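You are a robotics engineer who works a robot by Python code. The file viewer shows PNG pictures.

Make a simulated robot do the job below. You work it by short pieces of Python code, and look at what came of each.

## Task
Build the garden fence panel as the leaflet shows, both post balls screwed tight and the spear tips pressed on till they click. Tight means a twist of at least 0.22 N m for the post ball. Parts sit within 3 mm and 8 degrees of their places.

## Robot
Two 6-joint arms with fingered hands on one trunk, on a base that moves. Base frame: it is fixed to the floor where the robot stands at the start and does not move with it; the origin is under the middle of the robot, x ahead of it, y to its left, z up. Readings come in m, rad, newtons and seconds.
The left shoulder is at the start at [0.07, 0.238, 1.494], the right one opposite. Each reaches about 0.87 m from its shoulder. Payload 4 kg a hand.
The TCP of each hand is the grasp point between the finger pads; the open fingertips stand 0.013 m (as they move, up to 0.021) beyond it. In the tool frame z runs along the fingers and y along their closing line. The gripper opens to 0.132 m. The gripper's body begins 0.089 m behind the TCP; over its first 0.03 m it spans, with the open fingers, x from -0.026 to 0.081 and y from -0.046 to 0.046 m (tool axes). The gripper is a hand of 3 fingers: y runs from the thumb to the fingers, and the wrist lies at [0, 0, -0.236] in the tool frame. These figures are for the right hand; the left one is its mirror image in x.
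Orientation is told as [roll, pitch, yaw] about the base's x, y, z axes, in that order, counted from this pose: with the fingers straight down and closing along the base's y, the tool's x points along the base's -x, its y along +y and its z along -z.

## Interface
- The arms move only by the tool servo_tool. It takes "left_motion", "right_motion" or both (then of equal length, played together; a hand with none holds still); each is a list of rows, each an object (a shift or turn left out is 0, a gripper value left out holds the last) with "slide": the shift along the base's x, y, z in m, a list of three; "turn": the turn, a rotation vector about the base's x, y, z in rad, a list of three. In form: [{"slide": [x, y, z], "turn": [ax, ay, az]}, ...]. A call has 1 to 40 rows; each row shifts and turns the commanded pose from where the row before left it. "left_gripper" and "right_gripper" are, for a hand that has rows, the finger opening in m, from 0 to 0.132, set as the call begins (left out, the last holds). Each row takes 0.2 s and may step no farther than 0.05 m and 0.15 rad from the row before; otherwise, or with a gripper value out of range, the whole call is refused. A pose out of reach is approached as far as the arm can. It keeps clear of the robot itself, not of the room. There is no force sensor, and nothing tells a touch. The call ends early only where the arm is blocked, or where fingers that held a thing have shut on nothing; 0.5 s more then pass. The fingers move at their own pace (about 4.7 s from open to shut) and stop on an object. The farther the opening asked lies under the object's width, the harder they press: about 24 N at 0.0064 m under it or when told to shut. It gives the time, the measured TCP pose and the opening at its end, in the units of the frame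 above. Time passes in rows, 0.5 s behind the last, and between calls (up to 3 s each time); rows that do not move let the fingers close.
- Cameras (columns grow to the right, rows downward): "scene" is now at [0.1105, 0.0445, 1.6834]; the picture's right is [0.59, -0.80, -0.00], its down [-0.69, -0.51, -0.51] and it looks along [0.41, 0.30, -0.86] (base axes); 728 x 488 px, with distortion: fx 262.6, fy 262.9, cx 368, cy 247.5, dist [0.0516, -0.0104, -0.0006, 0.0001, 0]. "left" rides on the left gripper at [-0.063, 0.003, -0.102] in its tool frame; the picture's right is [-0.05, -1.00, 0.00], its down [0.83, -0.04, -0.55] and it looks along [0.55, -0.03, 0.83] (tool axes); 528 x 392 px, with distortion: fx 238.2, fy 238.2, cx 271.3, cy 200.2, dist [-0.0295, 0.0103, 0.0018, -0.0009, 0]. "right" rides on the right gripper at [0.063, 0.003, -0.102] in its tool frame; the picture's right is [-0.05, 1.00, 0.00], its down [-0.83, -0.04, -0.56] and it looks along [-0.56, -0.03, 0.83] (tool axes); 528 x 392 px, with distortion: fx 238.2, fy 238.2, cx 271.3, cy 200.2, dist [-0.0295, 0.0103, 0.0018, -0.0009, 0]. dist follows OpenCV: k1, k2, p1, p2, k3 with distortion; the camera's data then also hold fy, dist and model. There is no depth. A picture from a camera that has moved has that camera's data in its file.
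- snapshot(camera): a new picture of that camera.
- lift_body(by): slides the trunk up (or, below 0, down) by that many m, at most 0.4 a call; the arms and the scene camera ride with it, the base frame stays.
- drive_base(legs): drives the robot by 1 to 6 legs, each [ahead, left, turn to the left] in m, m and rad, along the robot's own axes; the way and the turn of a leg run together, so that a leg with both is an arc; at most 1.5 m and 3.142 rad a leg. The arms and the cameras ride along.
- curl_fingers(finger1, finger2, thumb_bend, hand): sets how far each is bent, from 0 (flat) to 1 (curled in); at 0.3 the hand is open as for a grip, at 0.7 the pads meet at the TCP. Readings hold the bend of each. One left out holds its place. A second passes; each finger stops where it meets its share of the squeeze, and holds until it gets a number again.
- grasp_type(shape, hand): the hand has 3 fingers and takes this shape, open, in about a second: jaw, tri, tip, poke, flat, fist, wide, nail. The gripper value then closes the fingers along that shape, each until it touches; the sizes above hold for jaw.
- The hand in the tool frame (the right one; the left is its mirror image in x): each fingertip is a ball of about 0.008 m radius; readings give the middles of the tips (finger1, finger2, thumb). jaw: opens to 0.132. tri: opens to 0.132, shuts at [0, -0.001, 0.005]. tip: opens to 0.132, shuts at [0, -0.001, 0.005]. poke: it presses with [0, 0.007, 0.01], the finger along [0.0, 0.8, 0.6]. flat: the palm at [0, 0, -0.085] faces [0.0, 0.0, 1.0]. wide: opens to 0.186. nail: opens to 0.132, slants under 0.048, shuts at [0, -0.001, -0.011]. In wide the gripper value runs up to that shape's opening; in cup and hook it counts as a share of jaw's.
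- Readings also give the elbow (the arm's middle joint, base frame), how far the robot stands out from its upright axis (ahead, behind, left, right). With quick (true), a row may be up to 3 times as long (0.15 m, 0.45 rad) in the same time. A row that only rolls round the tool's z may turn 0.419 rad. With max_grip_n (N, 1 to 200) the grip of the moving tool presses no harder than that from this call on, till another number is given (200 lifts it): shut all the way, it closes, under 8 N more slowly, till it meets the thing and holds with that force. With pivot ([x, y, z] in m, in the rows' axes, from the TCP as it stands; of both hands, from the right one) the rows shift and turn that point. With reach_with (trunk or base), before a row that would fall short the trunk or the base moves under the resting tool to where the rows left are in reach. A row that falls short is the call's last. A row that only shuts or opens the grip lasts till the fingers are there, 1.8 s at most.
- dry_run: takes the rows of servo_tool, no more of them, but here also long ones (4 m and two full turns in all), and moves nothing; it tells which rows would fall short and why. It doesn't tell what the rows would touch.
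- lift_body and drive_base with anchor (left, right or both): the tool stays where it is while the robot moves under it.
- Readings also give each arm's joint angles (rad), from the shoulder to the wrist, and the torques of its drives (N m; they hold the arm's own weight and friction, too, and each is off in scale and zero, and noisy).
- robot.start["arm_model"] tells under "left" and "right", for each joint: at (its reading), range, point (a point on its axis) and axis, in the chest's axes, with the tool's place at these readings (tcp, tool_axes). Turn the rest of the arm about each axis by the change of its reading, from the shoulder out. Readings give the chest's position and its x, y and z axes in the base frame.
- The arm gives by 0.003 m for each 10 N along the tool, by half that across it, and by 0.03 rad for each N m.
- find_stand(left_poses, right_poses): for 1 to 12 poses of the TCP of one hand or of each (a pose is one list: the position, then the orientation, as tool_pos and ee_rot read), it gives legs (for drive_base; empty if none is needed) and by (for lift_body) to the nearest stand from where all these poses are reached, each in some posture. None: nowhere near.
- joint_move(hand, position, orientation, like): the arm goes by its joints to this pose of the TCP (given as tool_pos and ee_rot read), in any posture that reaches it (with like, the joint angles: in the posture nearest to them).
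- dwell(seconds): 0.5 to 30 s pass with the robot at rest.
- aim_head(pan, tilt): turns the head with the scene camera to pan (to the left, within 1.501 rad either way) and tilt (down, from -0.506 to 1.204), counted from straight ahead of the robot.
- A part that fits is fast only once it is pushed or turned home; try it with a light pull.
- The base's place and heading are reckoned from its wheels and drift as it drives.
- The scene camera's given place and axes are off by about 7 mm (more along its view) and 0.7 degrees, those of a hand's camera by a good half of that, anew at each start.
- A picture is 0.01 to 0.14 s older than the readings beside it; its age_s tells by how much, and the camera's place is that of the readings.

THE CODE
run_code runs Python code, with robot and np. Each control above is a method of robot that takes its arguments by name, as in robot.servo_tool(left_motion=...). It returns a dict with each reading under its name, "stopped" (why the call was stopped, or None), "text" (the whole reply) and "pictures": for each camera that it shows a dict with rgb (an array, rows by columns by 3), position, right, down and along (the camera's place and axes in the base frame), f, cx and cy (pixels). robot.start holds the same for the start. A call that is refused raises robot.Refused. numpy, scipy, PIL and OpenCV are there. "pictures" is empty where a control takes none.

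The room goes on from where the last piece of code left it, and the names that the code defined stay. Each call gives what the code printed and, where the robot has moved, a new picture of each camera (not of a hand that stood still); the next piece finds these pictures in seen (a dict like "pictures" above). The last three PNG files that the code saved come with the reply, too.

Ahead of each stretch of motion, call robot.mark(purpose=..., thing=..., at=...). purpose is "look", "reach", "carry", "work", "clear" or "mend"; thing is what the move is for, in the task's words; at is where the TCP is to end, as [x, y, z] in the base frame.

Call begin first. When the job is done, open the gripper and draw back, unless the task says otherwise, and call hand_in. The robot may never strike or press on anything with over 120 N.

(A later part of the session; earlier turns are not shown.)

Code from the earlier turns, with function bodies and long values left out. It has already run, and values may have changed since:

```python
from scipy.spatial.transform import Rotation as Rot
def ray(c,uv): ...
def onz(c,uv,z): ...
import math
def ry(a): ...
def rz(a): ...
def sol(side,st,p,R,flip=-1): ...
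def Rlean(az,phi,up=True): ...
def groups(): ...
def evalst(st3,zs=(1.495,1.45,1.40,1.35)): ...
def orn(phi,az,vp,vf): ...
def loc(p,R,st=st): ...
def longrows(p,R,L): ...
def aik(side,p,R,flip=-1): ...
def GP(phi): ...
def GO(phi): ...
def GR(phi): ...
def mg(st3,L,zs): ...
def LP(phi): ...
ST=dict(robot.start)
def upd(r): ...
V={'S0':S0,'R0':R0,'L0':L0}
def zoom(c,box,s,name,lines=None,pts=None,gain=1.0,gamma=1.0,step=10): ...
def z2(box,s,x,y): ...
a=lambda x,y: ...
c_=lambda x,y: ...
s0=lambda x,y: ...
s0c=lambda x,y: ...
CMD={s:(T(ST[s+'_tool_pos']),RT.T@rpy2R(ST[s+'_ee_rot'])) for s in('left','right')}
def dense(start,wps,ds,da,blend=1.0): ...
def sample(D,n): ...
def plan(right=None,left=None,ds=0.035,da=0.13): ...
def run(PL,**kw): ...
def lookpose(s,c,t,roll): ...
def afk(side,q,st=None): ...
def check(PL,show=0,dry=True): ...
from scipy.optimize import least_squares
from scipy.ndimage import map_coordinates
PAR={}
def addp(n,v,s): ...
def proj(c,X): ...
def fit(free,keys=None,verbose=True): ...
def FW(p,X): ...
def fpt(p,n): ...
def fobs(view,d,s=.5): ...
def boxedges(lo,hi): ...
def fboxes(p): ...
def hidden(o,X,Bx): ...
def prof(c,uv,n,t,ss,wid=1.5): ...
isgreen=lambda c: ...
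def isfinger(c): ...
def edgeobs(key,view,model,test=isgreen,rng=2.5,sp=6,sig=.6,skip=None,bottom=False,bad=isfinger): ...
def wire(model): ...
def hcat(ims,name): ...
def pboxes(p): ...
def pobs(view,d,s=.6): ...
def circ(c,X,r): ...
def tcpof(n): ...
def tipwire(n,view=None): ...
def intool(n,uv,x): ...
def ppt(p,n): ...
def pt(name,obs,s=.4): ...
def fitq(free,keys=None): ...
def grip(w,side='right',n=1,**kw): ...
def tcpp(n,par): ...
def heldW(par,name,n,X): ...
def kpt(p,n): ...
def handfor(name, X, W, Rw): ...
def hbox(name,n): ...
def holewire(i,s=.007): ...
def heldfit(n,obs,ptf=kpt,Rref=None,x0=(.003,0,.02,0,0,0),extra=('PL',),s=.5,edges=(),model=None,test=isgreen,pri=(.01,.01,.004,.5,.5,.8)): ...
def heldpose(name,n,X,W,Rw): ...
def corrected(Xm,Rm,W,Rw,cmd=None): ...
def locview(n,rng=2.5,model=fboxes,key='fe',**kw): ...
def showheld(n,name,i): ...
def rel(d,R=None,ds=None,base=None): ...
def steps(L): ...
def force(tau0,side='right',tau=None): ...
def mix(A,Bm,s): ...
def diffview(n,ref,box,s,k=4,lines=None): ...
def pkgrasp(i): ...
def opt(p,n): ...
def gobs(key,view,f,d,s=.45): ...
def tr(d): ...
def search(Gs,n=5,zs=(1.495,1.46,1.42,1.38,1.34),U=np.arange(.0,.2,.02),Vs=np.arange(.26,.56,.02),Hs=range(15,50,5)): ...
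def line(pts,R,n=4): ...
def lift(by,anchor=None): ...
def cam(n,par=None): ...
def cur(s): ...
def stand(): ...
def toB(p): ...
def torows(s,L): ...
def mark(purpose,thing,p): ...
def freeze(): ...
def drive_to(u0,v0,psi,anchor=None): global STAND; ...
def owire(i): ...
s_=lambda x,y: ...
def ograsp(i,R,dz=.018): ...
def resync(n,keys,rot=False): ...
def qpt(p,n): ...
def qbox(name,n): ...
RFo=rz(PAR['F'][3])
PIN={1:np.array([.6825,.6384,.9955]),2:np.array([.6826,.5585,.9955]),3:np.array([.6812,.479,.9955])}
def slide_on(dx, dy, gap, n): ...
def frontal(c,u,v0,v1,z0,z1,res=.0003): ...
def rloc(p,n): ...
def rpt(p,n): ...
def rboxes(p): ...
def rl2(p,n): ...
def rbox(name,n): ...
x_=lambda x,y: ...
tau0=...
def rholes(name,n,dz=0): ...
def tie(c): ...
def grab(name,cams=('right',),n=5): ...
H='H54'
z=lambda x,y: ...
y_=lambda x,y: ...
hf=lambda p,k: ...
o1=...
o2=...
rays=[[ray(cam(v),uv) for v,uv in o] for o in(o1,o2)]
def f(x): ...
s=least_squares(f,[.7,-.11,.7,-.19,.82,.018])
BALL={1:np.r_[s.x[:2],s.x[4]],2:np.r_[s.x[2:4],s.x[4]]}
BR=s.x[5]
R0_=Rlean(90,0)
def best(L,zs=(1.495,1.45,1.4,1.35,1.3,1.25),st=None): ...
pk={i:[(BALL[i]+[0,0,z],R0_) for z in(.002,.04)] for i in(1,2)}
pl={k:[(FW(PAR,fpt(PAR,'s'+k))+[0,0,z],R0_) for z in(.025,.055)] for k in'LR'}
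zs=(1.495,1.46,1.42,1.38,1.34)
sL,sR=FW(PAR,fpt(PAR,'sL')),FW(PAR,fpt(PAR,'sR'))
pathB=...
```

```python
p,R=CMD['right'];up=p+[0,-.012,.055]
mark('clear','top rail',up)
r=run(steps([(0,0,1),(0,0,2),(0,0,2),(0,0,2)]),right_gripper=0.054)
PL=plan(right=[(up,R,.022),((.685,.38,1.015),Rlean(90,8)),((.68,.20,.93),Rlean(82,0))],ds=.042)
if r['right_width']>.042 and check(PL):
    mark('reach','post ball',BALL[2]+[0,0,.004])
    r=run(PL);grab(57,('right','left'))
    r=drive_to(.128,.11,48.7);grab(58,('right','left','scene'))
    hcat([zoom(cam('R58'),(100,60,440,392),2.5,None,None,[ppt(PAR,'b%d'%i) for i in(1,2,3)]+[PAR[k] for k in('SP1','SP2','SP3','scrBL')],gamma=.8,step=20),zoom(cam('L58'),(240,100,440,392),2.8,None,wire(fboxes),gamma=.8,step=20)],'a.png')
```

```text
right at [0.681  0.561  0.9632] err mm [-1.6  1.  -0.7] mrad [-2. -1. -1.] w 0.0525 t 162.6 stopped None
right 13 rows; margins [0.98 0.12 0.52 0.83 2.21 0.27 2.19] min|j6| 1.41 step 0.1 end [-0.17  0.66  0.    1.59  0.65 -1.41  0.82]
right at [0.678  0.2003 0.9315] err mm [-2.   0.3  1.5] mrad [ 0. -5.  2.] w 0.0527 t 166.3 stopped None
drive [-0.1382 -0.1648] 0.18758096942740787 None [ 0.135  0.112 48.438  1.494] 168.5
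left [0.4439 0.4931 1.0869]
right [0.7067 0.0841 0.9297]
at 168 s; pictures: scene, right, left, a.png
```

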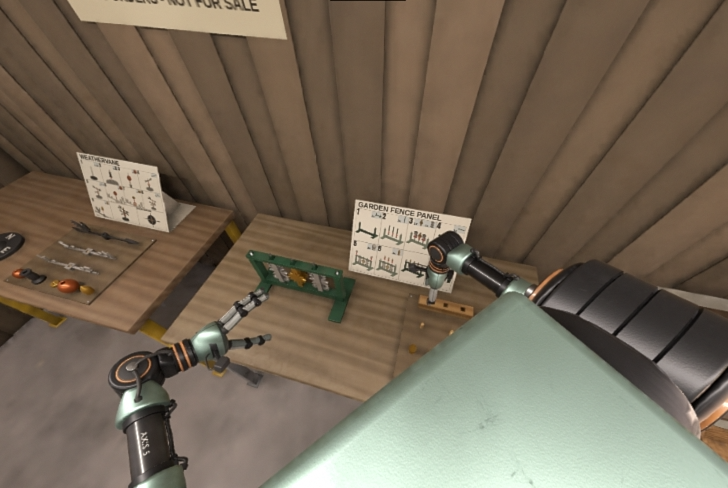

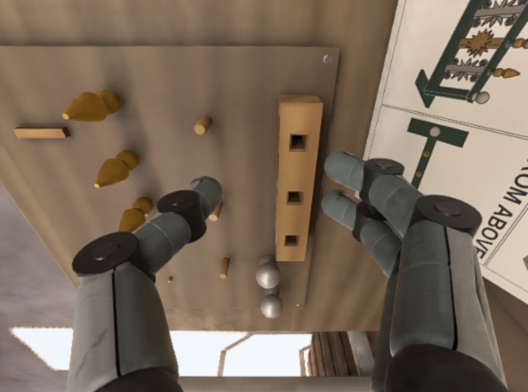

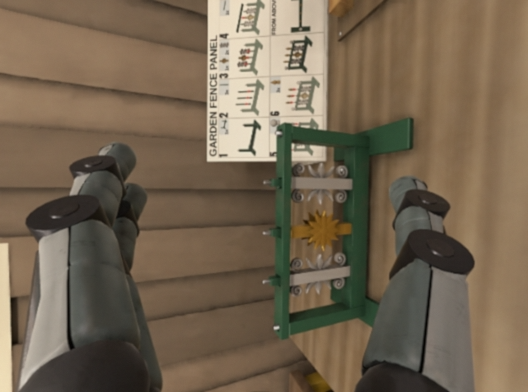

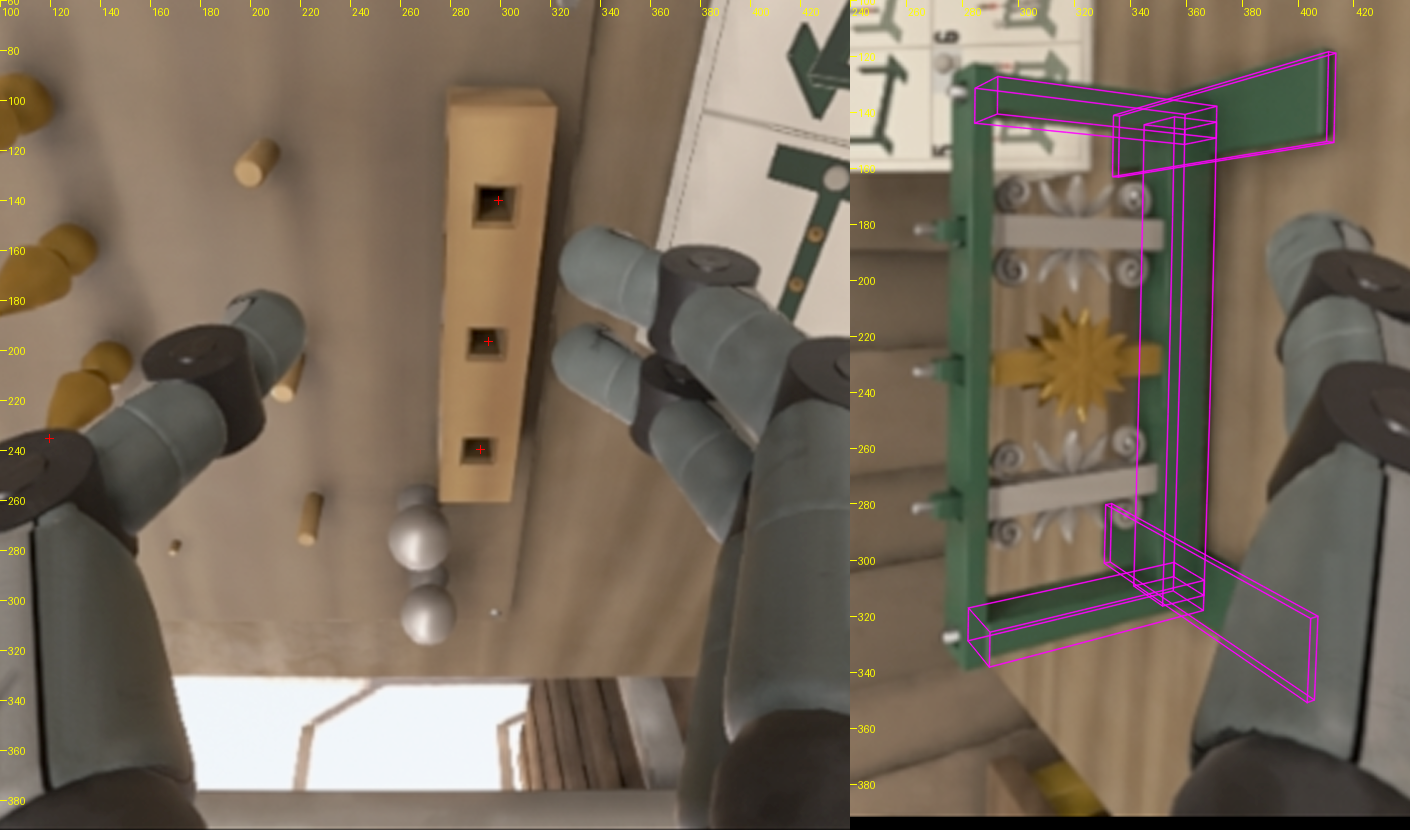

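```python
_fb=fboxes
def fboxes(p):
    Bx,R,t=_fb(p);L,w,th=p['RLd'];ph=p['Fd'][4];return np.concatenate([Bx,[[[-w,-L,ph],[w,L,ph+th]]]]),R,t
def locview(n,rng=2.5,key='fe',**kw):
    if 'n'+n not in PAR: addp('n'+n,np.zeros(6),[.0007]*3+[.0015]*3)
    for it in range(2):
        if edgeobs(key,n,fboxes,rng=rng if it==0 else 1.5,**kw): fit(['n'+n],[key+n],0)
addp('st3',[0,0,0],[.01,.01,.02])
z=lambda x,y:z2((100,60),2.5,x,y)
pobs('R58',{'b1':z(495,206),'b2':z(486,344),'b3':z(478,450)},.5)
gobs('x','R58',lambda p,n:p[n],{'scrBL':(328,59.3),'SP2':(96.5,185.3)},.7)
for it in range(2):
    for v in('L58','S58'): edgeobs('fe',v,fboxes,rng=3 if it==0 else 2)
    fit(['st3','noise'],['xR58','ppR58','feL58','feS58'],it)
freeze()
RB=Rlean(90,0);g=BALL[2]+[0,0,.004]
PL=plan(right=[((.703,-.09,.895),RB),(g+[0,.006,.05],RB,.03),(g+[0,0,.036],RB,.015)],ds=.04)
if check(PL):
    r=run(PL,right_gripper=.05);grab(59)
    zoom(cam('R59'),(220,130,330,220),6,'a.png',[circ(cam('R59'),BALL[2],BR)],gamma=.8)
```

```text
st3 [-0.0007  0.0025  0.0046] +- [0.4 0.5 1.3]
{'xR58': (2, 1.29), 'ppR58': (3, 0.47), 'feL58': (51, 0.34), 'feS58': (23, 0.27)}
right 10 rows; margins [0.45 0.87 0.28 0.9  1.57 0.65 2.16] min|j6| 0.75 step 0.12 end [-0.64  0.96  0.    1.18  1.28 -0.75  0.37]
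right at [ 0.7055 -0.1823  0.8564] err mm [ 1.1  0.9 -0. ] mrad [-2.  5. -1.] w 0.0504 t 170.8 stopped None
at 171 s; pictures: scene, right, a.png
```

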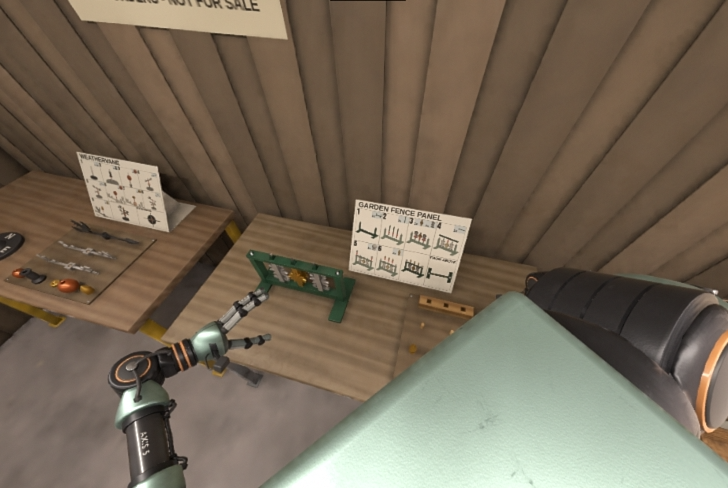

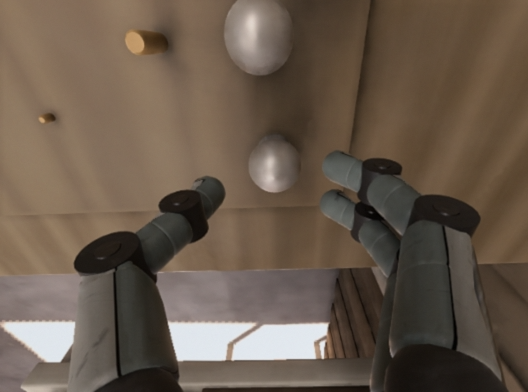

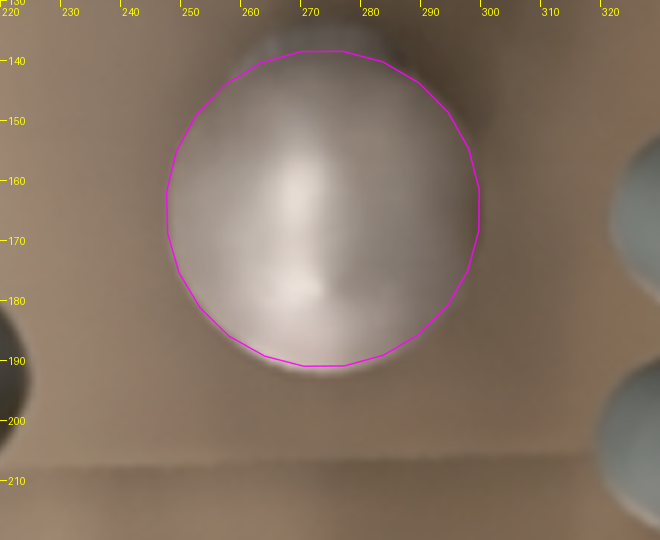

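```python
def sync(n):
    p=.5*(tcpof(n)[0]+V[n]['read'][0]);print('cam',np.round((tcpof(n)[0]-CMD['right'][0])*1e3,1),'read',np.round((V[n]['read'][0]-CMD['right'][0])*1e3,1))
sync('R59');CMD['right']=(tcpof('R59')[0],CMD['right'][1])
r=run(plan(right=[(g+[0,0,.0005],RB)],ds=.01),right_gripper=0.044);grab(60)
r=grip(0.0,max_grip_n=12);grab(61)
if .022<r['right_width']<.038:
    mark('carry','post ball',sR+[0,0,.03])
    r=run(plan(right=[rel((0,0.0,.03))],ds=.01));grab(62,('right',));print(ST['right_fingertips'])
    hcat([zoom(cam(n),(220,135,330,245),4.5,None,gamma=.7,gain=1.1) for n in('R60','R61','R62')],'a.png')
```

```text
cam [-0.3  2.6  0.3] read [ 1.1  0.9 -0. ]
right at [ 0.7049 -0.1829  0.8212] err mm [0.5 0.2 0.3] mrad [-4.  5. -1.] w 0.0435 t 172.3 stopped None
right at [ 0.704  -0.1841  0.8211] err mm [-0.5 -0.9  0.2] mrad [-4.  5. -1.] w 0.0265 t 173.6 stopped None
[[0.0123, 0.02, 0.0049], [-0.0115, 0.0211, 0.0041], [0.0, -0.0218, 0.0033]]
right at [ 0.7058 -0.1839  0.8506] err mm [ 1.3 -0.7 -0.3] mrad [-4.  3. -1.] w 0.0262 t 175.1 stopped None
[[0.0123, 0.02, 0.0049], [-0.0115, 0.0211, 0.0041], [0.0, -0.0218, 0.0033]]
at 175 s; pictures: scene, right, a.png
```

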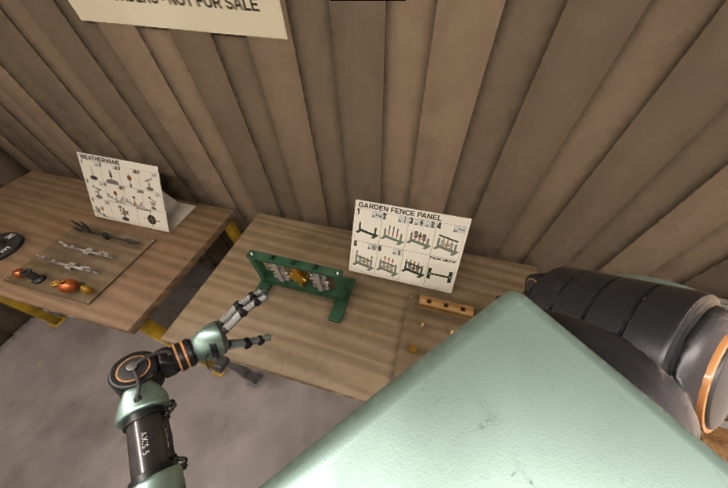

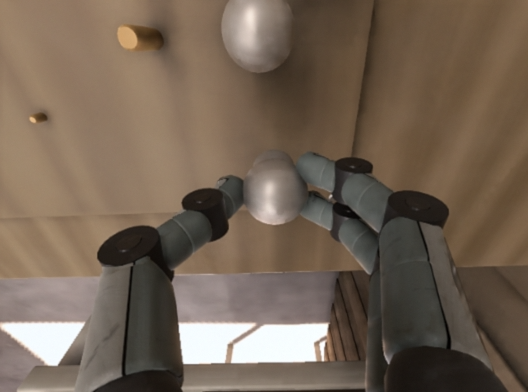

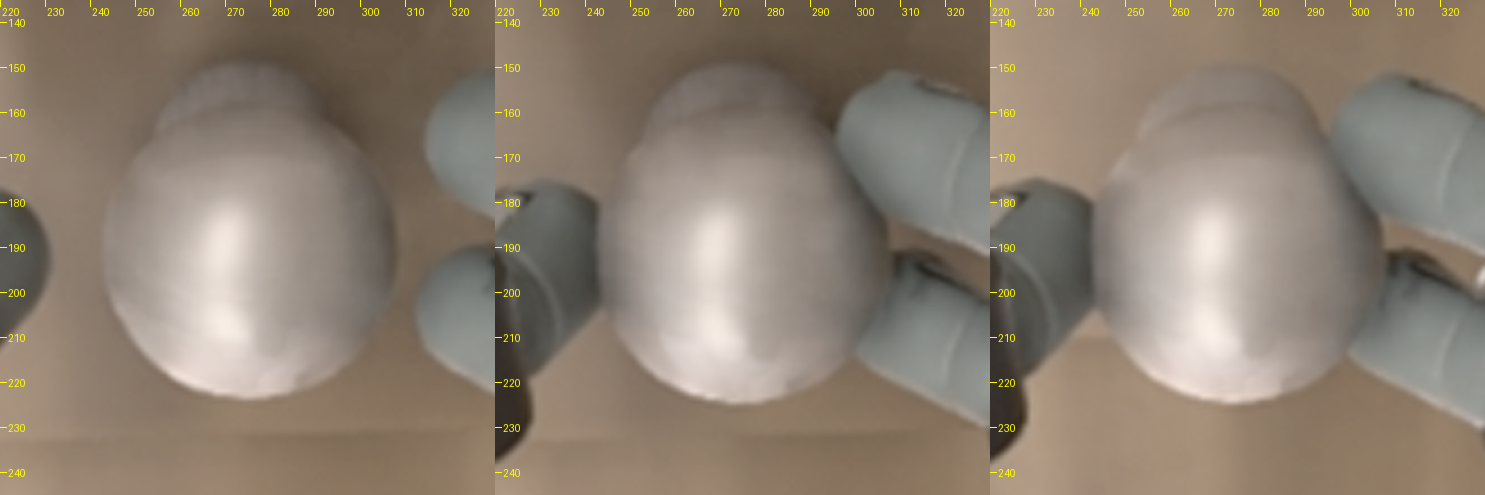

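```python
def intoolz(n,uv,z):
    o,d=ray(cam(n),uv);p,R=tcpof(n);o=(o-p)@R;d=d@R;return o+d*(z-o[2])/d[2]
print(intoolz('R62',(275,191.5),.0047),intoolz('R62',(273,149),.031),intoolz('R60',(273,148.2),.031),intoolz('R60',(275.5,190.5),.0047))
foot=intoolz('R62',(275,191.3),.0047);foot[2]=.0322
def ballhand(W,az): R=Rlean(az,0);return np.array(W)-R@foot,R
print(sol('right',stand(),*ballhand(sR,90))[0])
AZ=285
PL=plan(right=[ballhand((.70,-.175,.85),100),ballhand((.68,-.03,.865),140),ballhand((.68,.15,.885),190),ballhand((.68,.31,.975),240),ballhand(sR+[0,-.018,.022],275),ballhand(sR+[0,0,.007],AZ)+(.012,)],ds=.035,da=.138)
if check(PL):
    r=run(PL);grab(63,('right','left','scene'),8);print(ST['right_fingertips']);tau0=np.array(ST['right_joint torques'])
    for c in'RL':locview(c+'63')
    def ballwire(n):
        p,R=tcpof('R'+str(n));F_=p+R@foot;print('foot - stud mm',np.round((F_-stud)*1e3,1))
        return [[F_+.012*np.array([math.cos(t),math.sin(t),0]) for t in np.linspace(0,6.283,20)],[F_,F_+[0,0,.046]],[stud,stud-[0,0,.0076]]]
    stud=sR;W_=ballwire(63)
    hcat([zoom(cam('R63'),(235,110,315,230),5,None,W_,gamma=.7,gain=1.1),zoom(cam('L63'),(230,110,300,155),8,None,None,gamma=.8),zoom(cam('L63'),(230,110,300,155),8,None,W_,gamma=.8)],'a.png')
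```

```text
[-0.0012  0.0008  0.0047] [0.0122 0.0006 0.031 ] [0.0127 0.0007 0.031 ] [-0.0006  0.0011  0.0047]
[ 0.5412 -0.0372  0.      1.1501 -0.0321 -1.6916  0.8653]
right 27 rows; margins [0.39 0.2  0.25 0.88 1.57 0.2  0.46] min|j6| 0.72 step 0.15 end [ 0.54 -0.03  0.    1.17 -0.03 -1.71 -2.54]
right at [0.6812 0.3977 1.0139] err mm [-0.3 -0.8 -0.6] mrad [ 5.  2. -5.] w 0.0257 t 181.4 stopped None
[[0.0123, 0.02, 0.0049], [-0.0115, 0.0211, 0.0041], [0.0, -0.0218, 0.0033]]
foot - stud mm [-0.6  0.5  6.1]
at 181 s; pictures: scene, right, a.png
```

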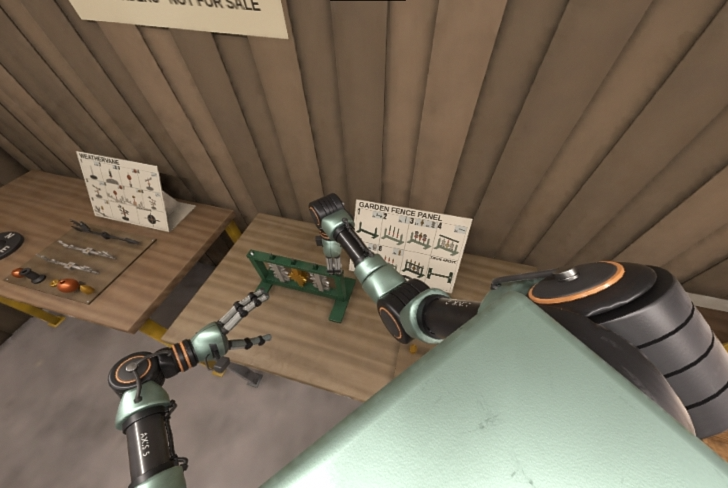

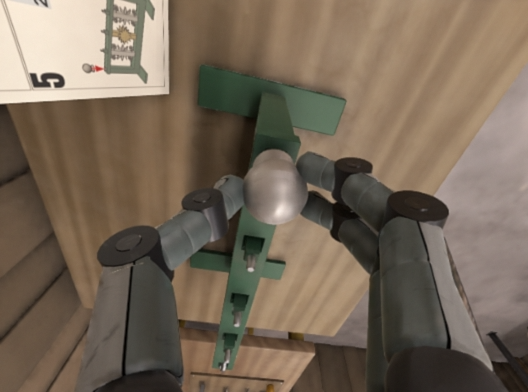

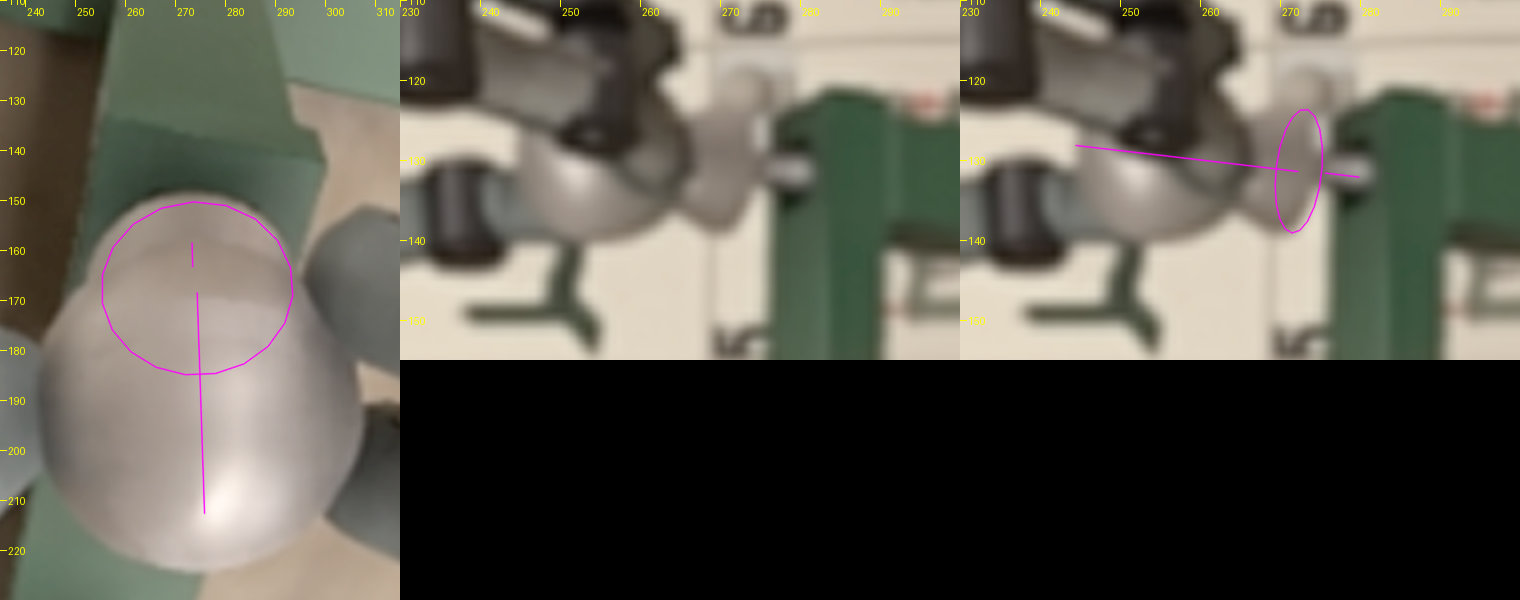

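```python
r=run(steps([(.6,-.4,-2.5),(.6,-.4,-5.5),(.6,-.4,-8),(.6,-.4,-10)]));print(force(tau0),ST['right_joint torques'])
grab(64,('right','left'),8);print(ST['right_fingertips'])
for c in'RL':locview(c+'64')
W_=ballwire(64)
hcat([zoom(cam('R64'),(235,110,315,230),4,None,W_,gamma=.7,gain=1.1),zoom(cam('L64'),(230,110,300,155),8,None,None,gamma=.8),zoom(cam('L64'),(230,110,300,155),8,None,W_,gamma=.8)],'a.png')
```

```text
right at [0.6814 0.3986 1.006 ] err mm [-0.7  0.5  1.5] mrad [ 7.  2. -5.] w 0.0241 t 182.5 stopped None
[-0.5 -0.1  4.8] [12.44, 0.66, -0.18, 4.25, 0.0, 0.03, 0.03]
[[0.0116, 0.0194, 0.0044], [-0.0123, 0.0201, 0.0054], [0.0, -0.0225, 0.0055]]
foot - stud mm [-0.7 -0.2 -1. ]
at 182 s; pictures: scene, right, a.png
```

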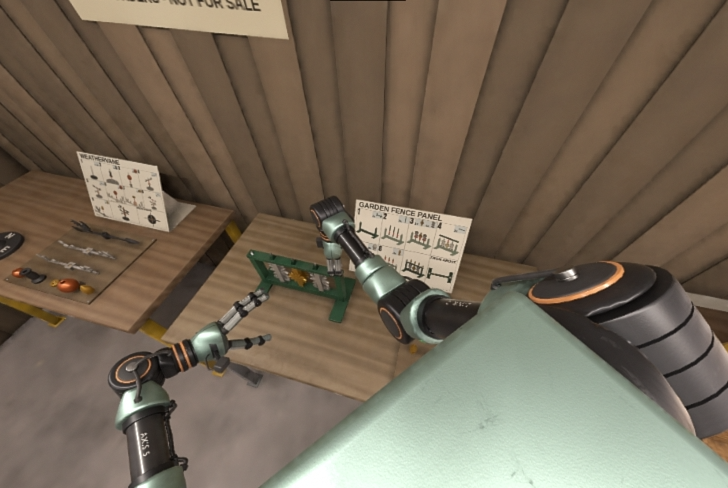

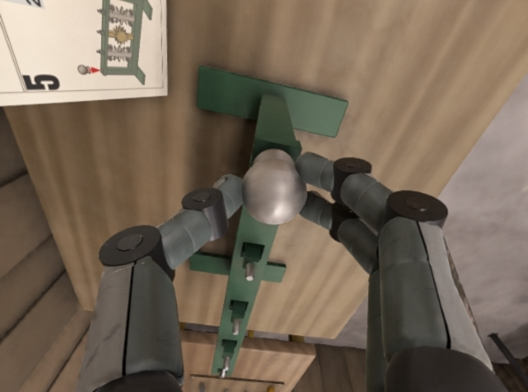

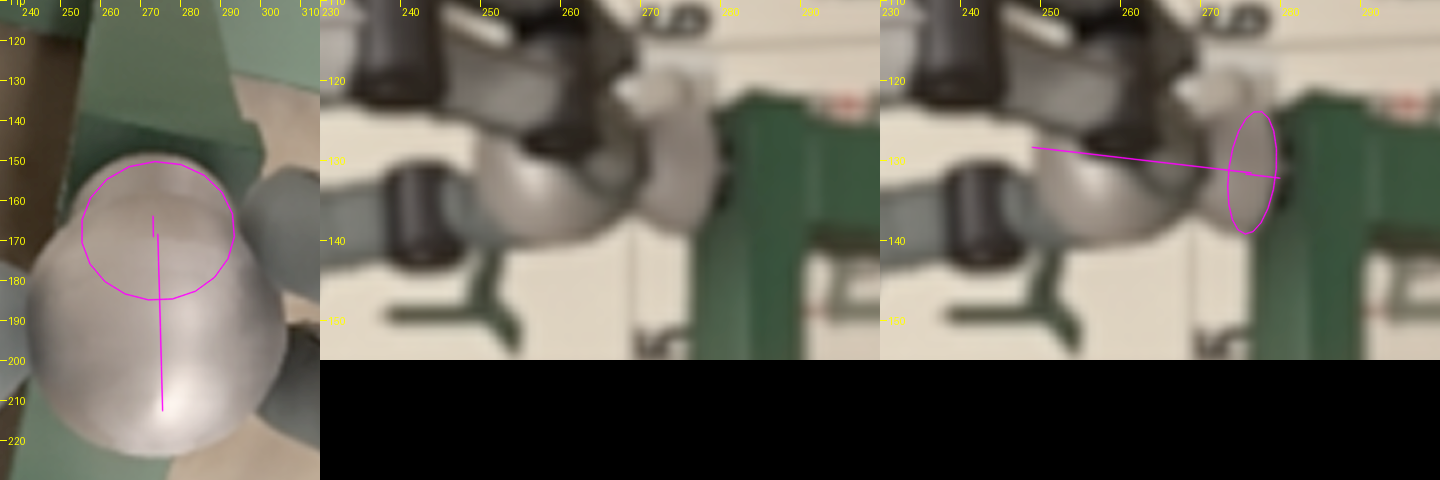

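```python
def turn(angle,step,dz=0,centre=None,**kw):
    p,R=CMD['right'];c=p+R@(foot if centre is None else centre);n=int(math.ceil(abs(angle)/step));L=[]
    for k in range(1,n+1):
        D=rz(-angle*k/n);L.append((c+D@(p-c)+[0,0,dz*k/n],D@R))
    r=run({'right':L},**kw);print('F',force(tau0),'tau7',r['right_joint torques'][6],'q7',r['right_joint angles'][6],r['right_fingertips']);return r
mark('work','post ball',CMD['right'][0]-[0,0,.004])
try: r=turn(2.4,.3,-.001)
except robot.Refused as e:
    print(e);r=turn(2.4,.148,-.001)
grab(65,('right','left'),8)
for c in'RL':locview(c+'65')
W_=ballwire(65)
hcat([zoom(cam('R65'),(235,110,315,230),4,None,W_,gamma=.7,gain=1.1),zoom(cam('L65'),(230,110,300,155),8,None,None,gamma=.8),zoom(cam('L65'),(230,110,300,155),8,None,W_,gamma=.8)],'a.png')
```

```text
right at [0.6799 0.3976 1.0057] err mm [ 0.2 -1.2  2.2] mrad [-3. -1.  0.] w 0.0242 t 184.4 stopped None
F [-1.3 -0.5  5.1] tau7 0.11 q7 -0.143 [[0.0116, 0.0194, 0.0044], [-0.0123, 0.0201, 0.0054], [0.0, -0.0225, 0.0055]]
foot - stud mm [ 0.3  0.8 -1.6]
at 184 s; pictures: scene, right, a.png
```

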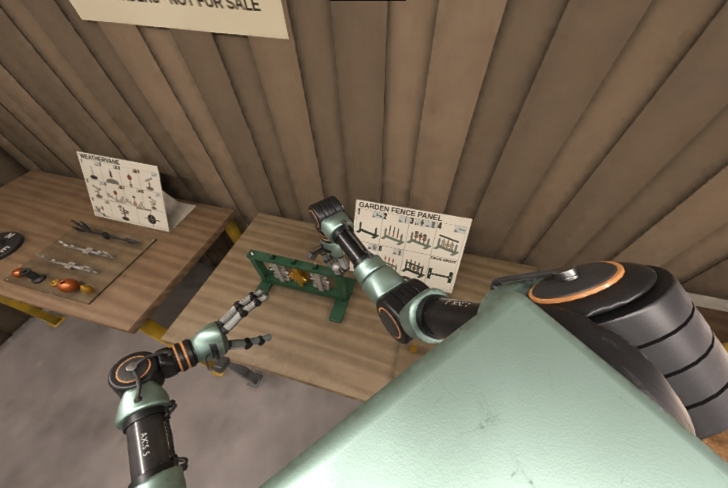

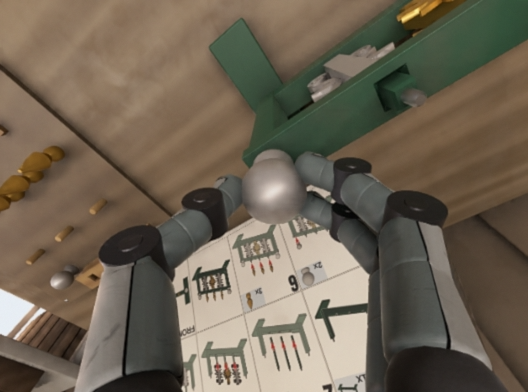

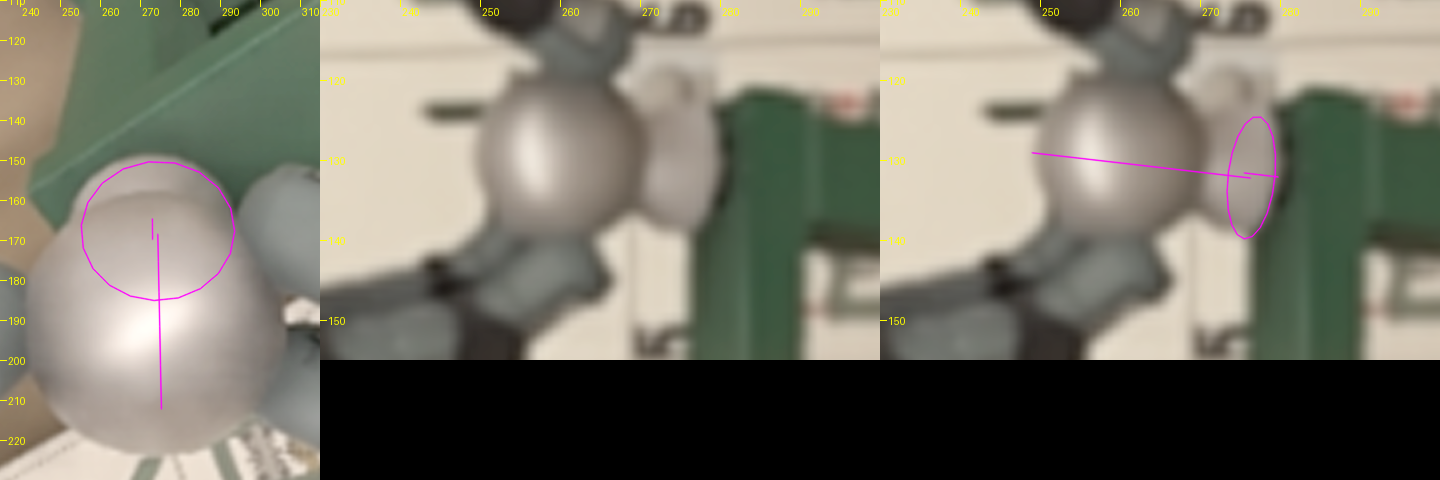

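```python
foot[:2]=[-.0008,0.0]
r=turn(3.0,.38,-.0008)
grab(66,('right','left'),8)
for c in'RL':locview(c+'66')
W_=ballwire(66)
def edgex(n,row,x0,x1):
    c=V[n];ss=np.arange(x0,x1,.1);pr=prof(c,np.array([0,row]),np.array([1,0]),np.array([0,1]),ss,1.0).mean(1);g_=np.abs(np.gradient(pr));k=np.argmax(g_);w=np.maximum(g_-.5*g_[k],0)*(np.abs(ss-ss[k])<1.5);return round(float(w@ss/w.sum()),2)
print([(n,edgex(n,130,246,252),edgex(n,131,277,282)) for n in('L64','L65','L66')])
hcat([zoom(cam('R66'),(235,110,315,230),4,None,W_,gamma=.7,gain=1.1),zoom(cam('L66'),(230,110,300,155),8,None,None,gamma=.8),zoom(cam('L66'),(230,110,300,155),8,None,W_+wire(fboxes),gamma=.8)],'a.png')
```

```text
right at [0.6824 0.3977 1.0048] err mm [ 1.4 -0.4  2.1] mrad [ 7. -4.  2.] w 0.0264 t 186.4 stopped None
F [0.4 0.7 4.4] tau7 0.12 q7 2.857 [[0.0116, 0.0194, 0.0044], [-0.0123, 0.0201, 0.0054], [0.0006, -0.0227, 0.0041]]
foot - stud mm [ 0.4 -0.1 -2.7]
[('L64', 249.06, 279.56), ('L65', 249.33, 279.67), ('L66', 249.61, 280.3)]
at 186 s; pictures: scene, right, a.png
```

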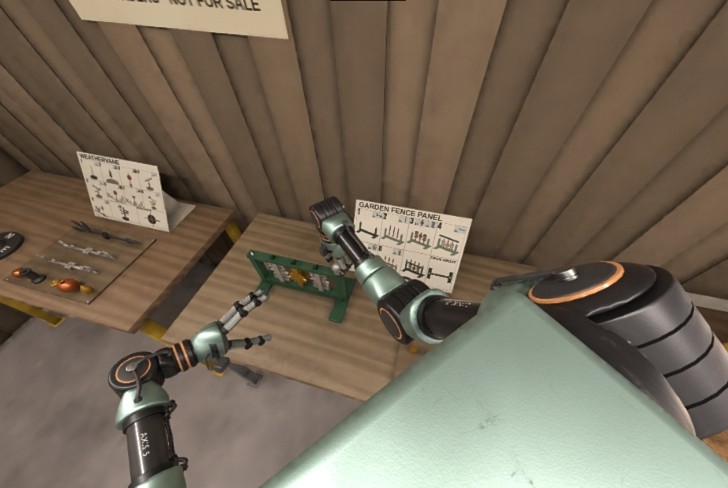

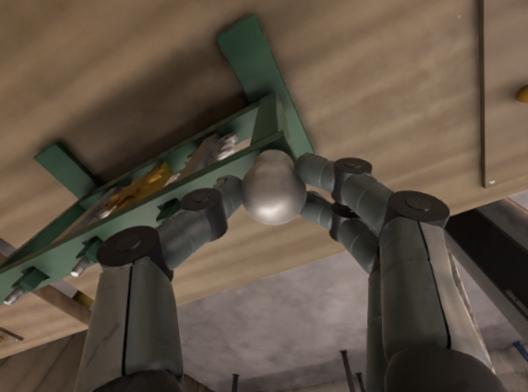

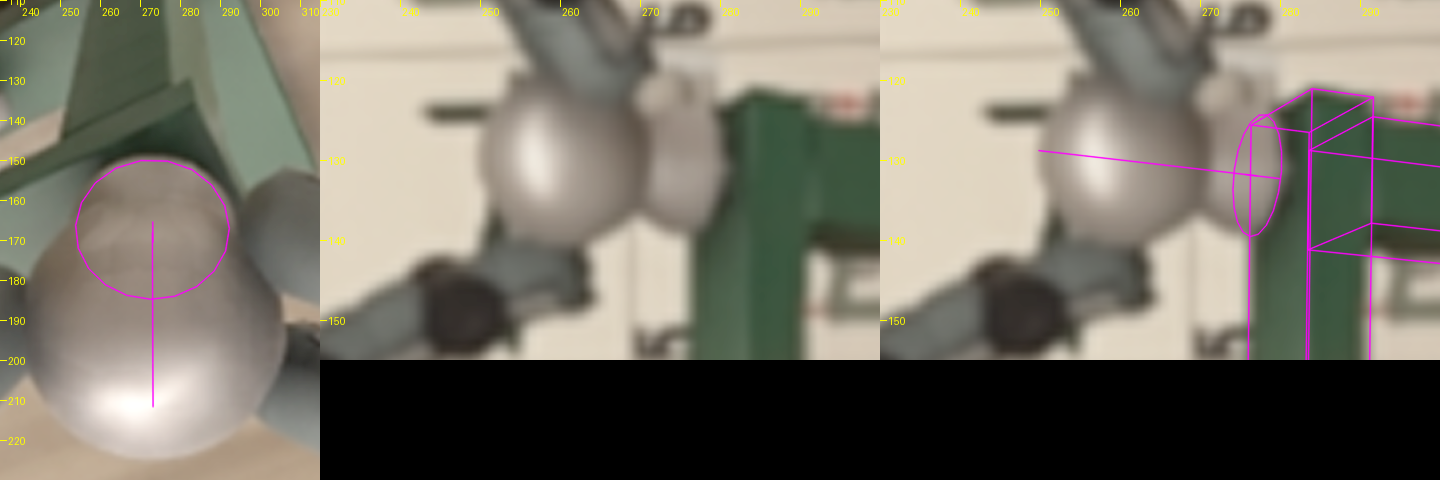

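```python
r=run(steps([(0,0,3),(0,0,6)]));print(force(tau0),r['right_joint torques'],r['right_fingertips'])
grab(67,('right','left'),8)
print([(n,edgex(n,130,246,252),edgex(n,131,277,282),edgex(n,150,273,279),edgex(n,150,287,293)) for n in('L66','L67')])
```

```text
right at [0.6823 0.3995 1.0062] err mm [ 1.2  1.4 -2.5] mrad [1. 3. 1.] w 0.0263 t 187.1 stopped None
[ 1.9  2.4 -5.3] [14.96, -0.42, -0.09, 7.29, -0.03, -0.74, 0.09] [[0.0116, 0.0194, 0.0044], [-0.0123, 0.0201, 0.0054], [0.0006, -0.0227, 0.0041]]
[('L66', 249.61, 280.3, 275.94, 290.67), ('L67', 249.56, 279.71, 275.66, 290.68)]
at 187 s; pictures: scene
```

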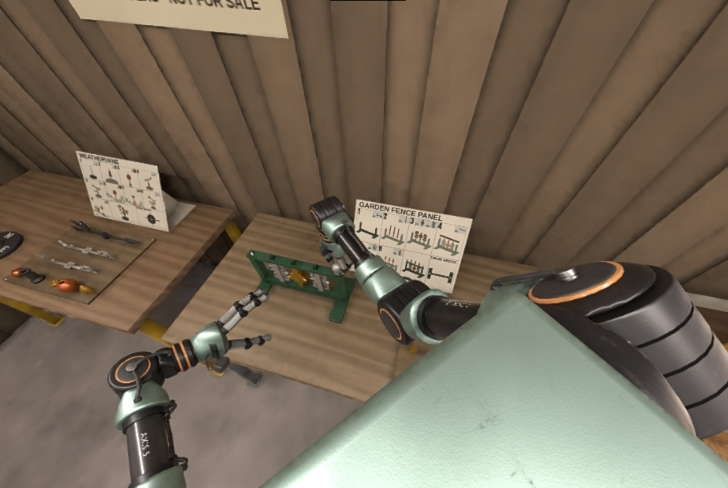

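```python
def regrip(dz=0,N=12):
    run(steps([(0,0,dz*1e3)]*1),right_gripper=0.044)
    if ST['right_width']<.038: grip(0.044)
    a=ST['right_joint angles'][6]+2.85
    turn(-a,.41)
    return grip(0.0,max_grip_n=N)
r=regrip(-.003)
r=turn(2.85,.38,-.0007)
if r['right_joint torques'][6]<.2: r=turn(2.85,.38,-.0007)
grab(68,('right','left'),8)
for c in'RL':locview(c+'68')
W_=ballwire(68)
print([(n,edgex(n,130,246,254),edgex(n,131,277,284),edgex(n,150,287,293)) for n in('L66','L68')])
zoom(cam('L68'),(230,110,300,155),8,'a.png',None,gamma=.8)
```

```text
right at [0.6808 0.3985 1.0061] err mm [-0.3  0.4  0.4] mrad [ 4. -2.  0.] w 0.0296 t 187.7 stopped None
right at [0.6807 0.3984 1.0058] err mm [-0.4  0.3  0.1] mrad [ 2. -1.  0.] w 0.0447 t 188.2 stopped None
[[0.0117, 0.0289, 0.0052], [-0.0119, 0.0298, 0.0052], [0.0002, -0.0313, 0.0038]]
right at [0.6807 0.398  1.0058] err mm [-0.   0.2  0.1] mrad [-4. -0.  2.] w 0.045 t 191.6 stopped None
F [-0.3 -0.2  1.5] tau7 0.06 q7 -2.852 [[0.012, 0.0306, 0.005], [-0.0119, 0.0298, 0.0052], [0.0002, -0.0313, 0.0038]]
right at [0.6811 0.3965 1.006 ] err mm [ 0.3 -1.2  0.3] mrad [-2. -1.  0.] w 0.0283 t 193.5 stopped None
[[0.0124, 0.018, 0.0044], [-0.0125, 0.0197, 0.0047], [-0.0007, -0.0247, 0.0047]]
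right at [0.6807 0.3999 1.005 ] err mm [ 0.9  0.9 -0. ] mrad [ 4. -3. -1.] w 0.0275 t 195.6 stopped None
F [0.7 3.5 0.5] tau7 0.09 q7 0.002 [[0.0124, 0.018, 0.0044], [-0.0125, 0.0197, 0.0047], [0.0003, -0.0242, 0.004]]
right at [0.6825 0.3976 1.0048] err mm [ 1.4 -0.5  0.5] mrad [ 1. -0. -3.] w 0.0279 t 197.7 stopped None
F [ 2.3 -0.5  1.6] tau7 0.1 q7 2.852 [[0.0124, 0.018, 0.0044], [-0.0122, 0.0191, 0.004], [0.0003, -0.0242, 0.004]]
foot - stud mm [ 0.4 -0.9 -3.6]
[('L66', 249.61, 280.3, 290.67), ('L68', 250.36, 280.49, 290.68)]
at 198 s; pictures: scene, a.png
```

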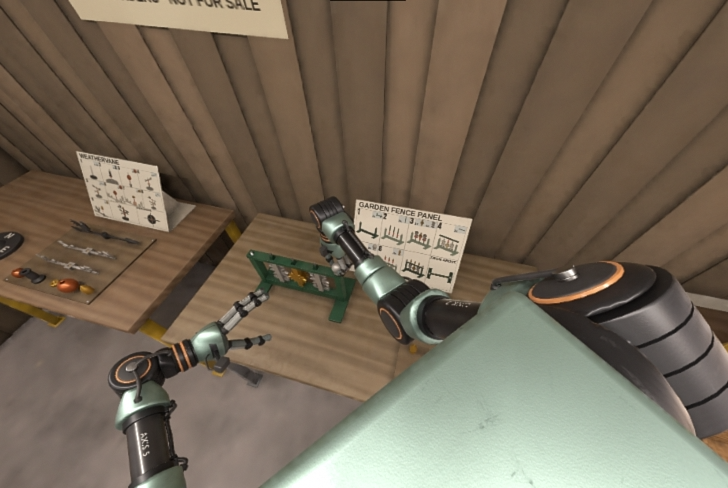

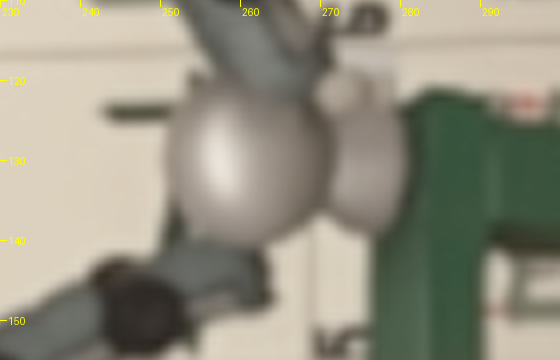

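```python
import io,contextlib
def turn(angle,step,dz=0,centre=None,dxy=(0,0),**kw):
    p,R=CMD['right'];c=p+R@(foot if centre is None else centre);n=int(math.ceil(abs(angle)/step));L=[]
    for k in range(1,n+1):
        D=rz(-angle*k/n);L.append((c+D@(p-c)+np.array([dxy[0],dxy[1],dz])*k/n,D@R))
    with contextlib.redirect_stdout(io.StringIO()): r=run({'right':L},**kw)
    p,R=cur('right');print('turn',round(angle,2),'err',np.round((p-CMD['right'][0])*1e3,1),'lag mrad',round(Rot.from_matrix(R@CMD['right'][1].T).as_rotvec()[2]*1e3),'F',force(tau0),'tau7',r['right_joint torques'][6],'q7',r['right_joint angles'][6],'w',r['right_width'],r['stopped']);return r
def regrip(N=12,dxy=(0,0),back=None):
    with contextlib.redirect_stdout(io.StringIO()):
        grip(0.044)
        if ST['right_width']<.038: grip(0.044)
    turn(-(back or ST['right_joint angles'][6]+2.85),.41,dxy=dxy)
    with contextlib.redirect_stdout(io.StringIO()): r=grip(0.0,max_grip_n=N)
    print(r['right_fingertips'])
def stroke(parts,lim=.19):
    for a in parts:
        r=turn(a,.38,-a*.0002)
        if r['right_joint torques'][6]>lim or r['stopped']: return True
    return False
regrip(dxy=(.0008,.0006));tight=stroke([2.85,2.85])
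grab(69,('right','left'),8);print(edgex('L69',130,246,255),edgex('L69',150,287,293))
if not tight:
    regrip();tight=stroke([1.9,1.9,1.9])
grab(70,('right','left'),8)
for c in'RL':locview(c+'70')
W_=ballwire(70);print(edgex('L70',130,246,255),edgex('L70',150,287,293))
hcat([zoom(cam('R70'),(235,110,315,230),4,None,W_,gamma=.7,gain=1.1),zoom(cam('L70'),(230,110,300,155),8,None,None,gamma=.8)],'a.png')
```

```text
turn -5.7 err [ 0.9 -0.9  0.3] lag mrad 0 F [-0.1 -0.3  1.4] tau7 0.05 q7 -2.85 w 0.0452 None
[[0.0124, 0.0203, 0.0052], [-0.0121, 0.0203, 0.0051], [-0.0005, -0.0233, 0.004]]
turn 2.85 err [-1.7 -1.1  0.7] lag mrad -1 F [-1.8 -0.9  3.1] tau7 0.03 q7 0.002 w 0.0279 None
turn 2.85 err [ 0.  -1.  -0.1] lag mrad -3 F [-0.5  0.5  3.9] tau7 0.1 q7 2.852 w 0.027 None
251.39 290.69
turn -5.7 err [ 1.7 -0.  -0.4] lag mrad 0 F [0.2 0.6 0.5] tau7 0.09 q7 -2.852 w 0.0442 None
[[0.012, 0.0193, 0.005], [-0.0117, 0.0213, 0.0064], [-0.0004, -0.023, 0.0037]]
turn 1.9 err [-0.5 -0.2 -1.3] lag mrad -1 F [-2.9 -0.6 -1.2] tau7 0.11 q7 -0.949 w 0.026 None
turn 1.9 err [-0.3  0.2 -0.7] lag mrad -5 F [-0.8  2.2 -0.4] tau7 0.09 q7 0.953 w 0.0259 None
turn 1.9 err [ 0.6 -1.7 -1.6] lag mrad 3 F [1.9 0.6 1.7] tau7 0.03 q7 2.845 w 0.0259 None
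foot - stud mm [ 0.8 -0.8 -7.4]
251.58 290.67
at 219 s; pictures: scene, right, a.png
```

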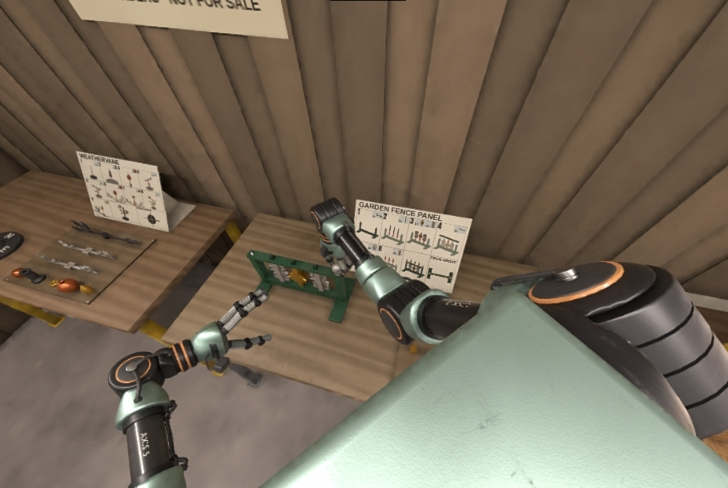

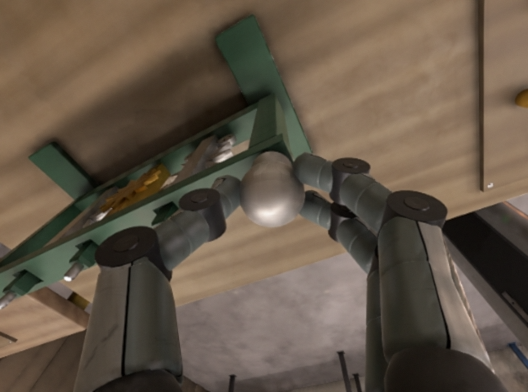

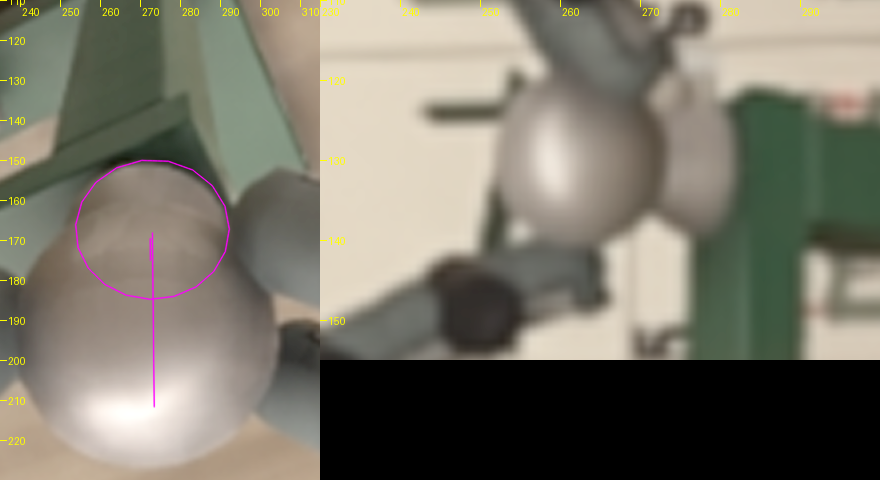

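```python
def shift(n,ref,cx,cy,rx_,ry_):
    Y,X=np.mgrid[-ry_:ry_+.01:.5,-rx_:rx_+.01:.5];m=(X/rx_)**2+(Y/ry_)**2<=1;X=X[m]+cx;Y=Y[m]+cy
    A=V[ref]['rgb'].astype(float).mean(2);Bq=V[n]['rgb'].astype(float).mean(2);a=map_coordinates(A,[Y,X],order=3)
    from scipy.ndimage import spline_filter
    Bs=spline_filter(Bq)
    return least_squares(lambda x:map_coordinates(Bs,[Y+x[1],X+x[0]],order=3,prefilter=False)*x[2]+x[3]-a,[0,0,1,0],loss='soft_l1',f_scale=4).x[:2]
for n in('L66','L67','L68','L69','L70'): print(n,shift(n,'L68',266,130,17,6),shift(n,'L68',290,160,14,14))
hcat([zoom(cam(n),(245,115,292,145),8,None,None,gamma=.8) for n in('L66','L68','L69','L70')],'a.png')
```

```text
L66 [-0.5721 -0.0453] [ 0.0763 -0.0121]
L67 [-0.7342 -0.7203] [-0.0096 -0.3434]
L68 [0. 0.] [0. 0.]
L69 [ 0.8666 -0.0255] [ 0.1016 -0.1112]
L70 [ 1.3014 -0.0482] [-0.0519 -0.0119]
at 219 s; pictures: a.png
```

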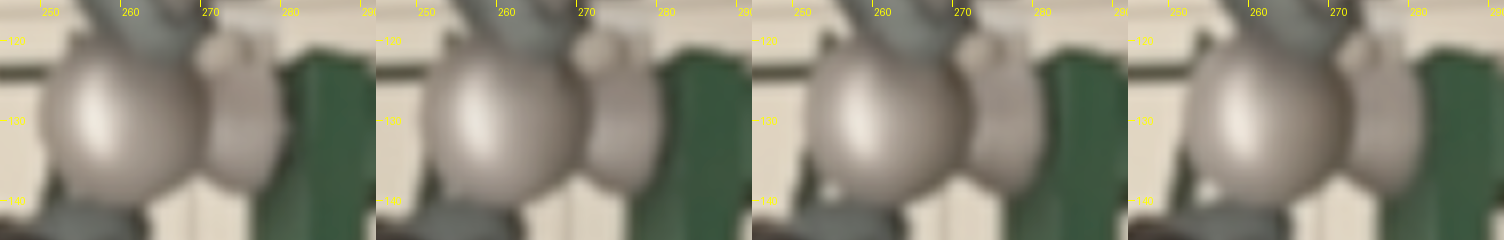

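```python
for k in range(2):
    regrip();tight=stroke([1.425]*4)
    if tight:break
grab(71,('right','left'),8)
for c in'RL':locview(c+'71')
W_=ballwire(71);print(tight,shift('L71','L70',267,130,17,6),shift('L71','L70',290,160,14,14),shift('L71','L70',285,325,14,14),ST['right_fingertips'])
hcat([zoom(cam('R71'),(235,110,315,230),4,None,W_,gamma=.7,gain=1.1),zoom(cam('L71'),(230,110,300,155),8,None,None,gamma=.8)],'a.png')
```

```text
turn -5.69 err [ 1.6 -0.5  0.1] lag mrad 3 F [ 0.2 -0.5  1.4] tau7 0.04 q7 -2.848 w 0.0426 None
[[0.012, 0.0195, 0.0054], [-0.0118, 0.022, 0.005], [-0.0002, -0.023, 0.0039]]
turn 1.43 err [-0.5 -2.1 -1.9] lag mrad -3 F [-2.  -2.2  0.9] tau7 0.11 q7 -1.419 w 0.0262 None
turn 1.43 err [-0.2 -0.1 -0.1] lag mrad 2 F [-4.1  0.1  1.2] tau7 0.1 q7 0.005 w 0.0257 None
turn 1.43 err [ 0.4  0.8 -1.1] lag mrad 1 F [-0.6  1.9  0.8] tau7 0.13 q7 1.431 w 0.0257 None
turn 1.43 err [ 0.2 -1.7 -1.8] lag mrad 3 F [2.2 1.4 1.7] tau7 0.15 q7 2.85 w 0.0257 None
turn -5.7 err [ 0.8 -1.3 -2.7] lag mrad 3 F [ 0.3 -0.3  1.1] tau7 0.04 q7 -2.848 w 0.0446 None
[[0.0121, 0.0199, 0.0049], [-0.0118, 0.0222, 0.0064], [0.0, -0.0234, 0.0041]]
turn 1.43 err [-0.1 -1.6 -1.2] lag mrad 3 F [-0.7 -1.4  1.4] tau7 0.11 q7 -1.422 w 0.0263 None
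turn 1.43 err [-0.7 -1.1 -2.5] lag mrad 0 F [-4.5  0.7  0.5] tau7 0.07 q7 0.007 w 0.0271 None
turn 1.43 err [ 0.2  0.7 -1.8] lag mrad 0 F [-1.9  1.4 -0.2] tau7 0.24 q7 1.429 w 0.0268 None
foot - stud mm [ 0.5  0.4 -9.5]
True [ 1.5897 -4.5911] [ 0.0425 -0.1892] [-0.0986 -0.5524] [[0.0123, 0.0178, 0.0054], [-0.012, 0.0218, 0.005], [0.0, -0.0234, 0.0041]]
at 240 s; pictures: scene, right, a.png
```

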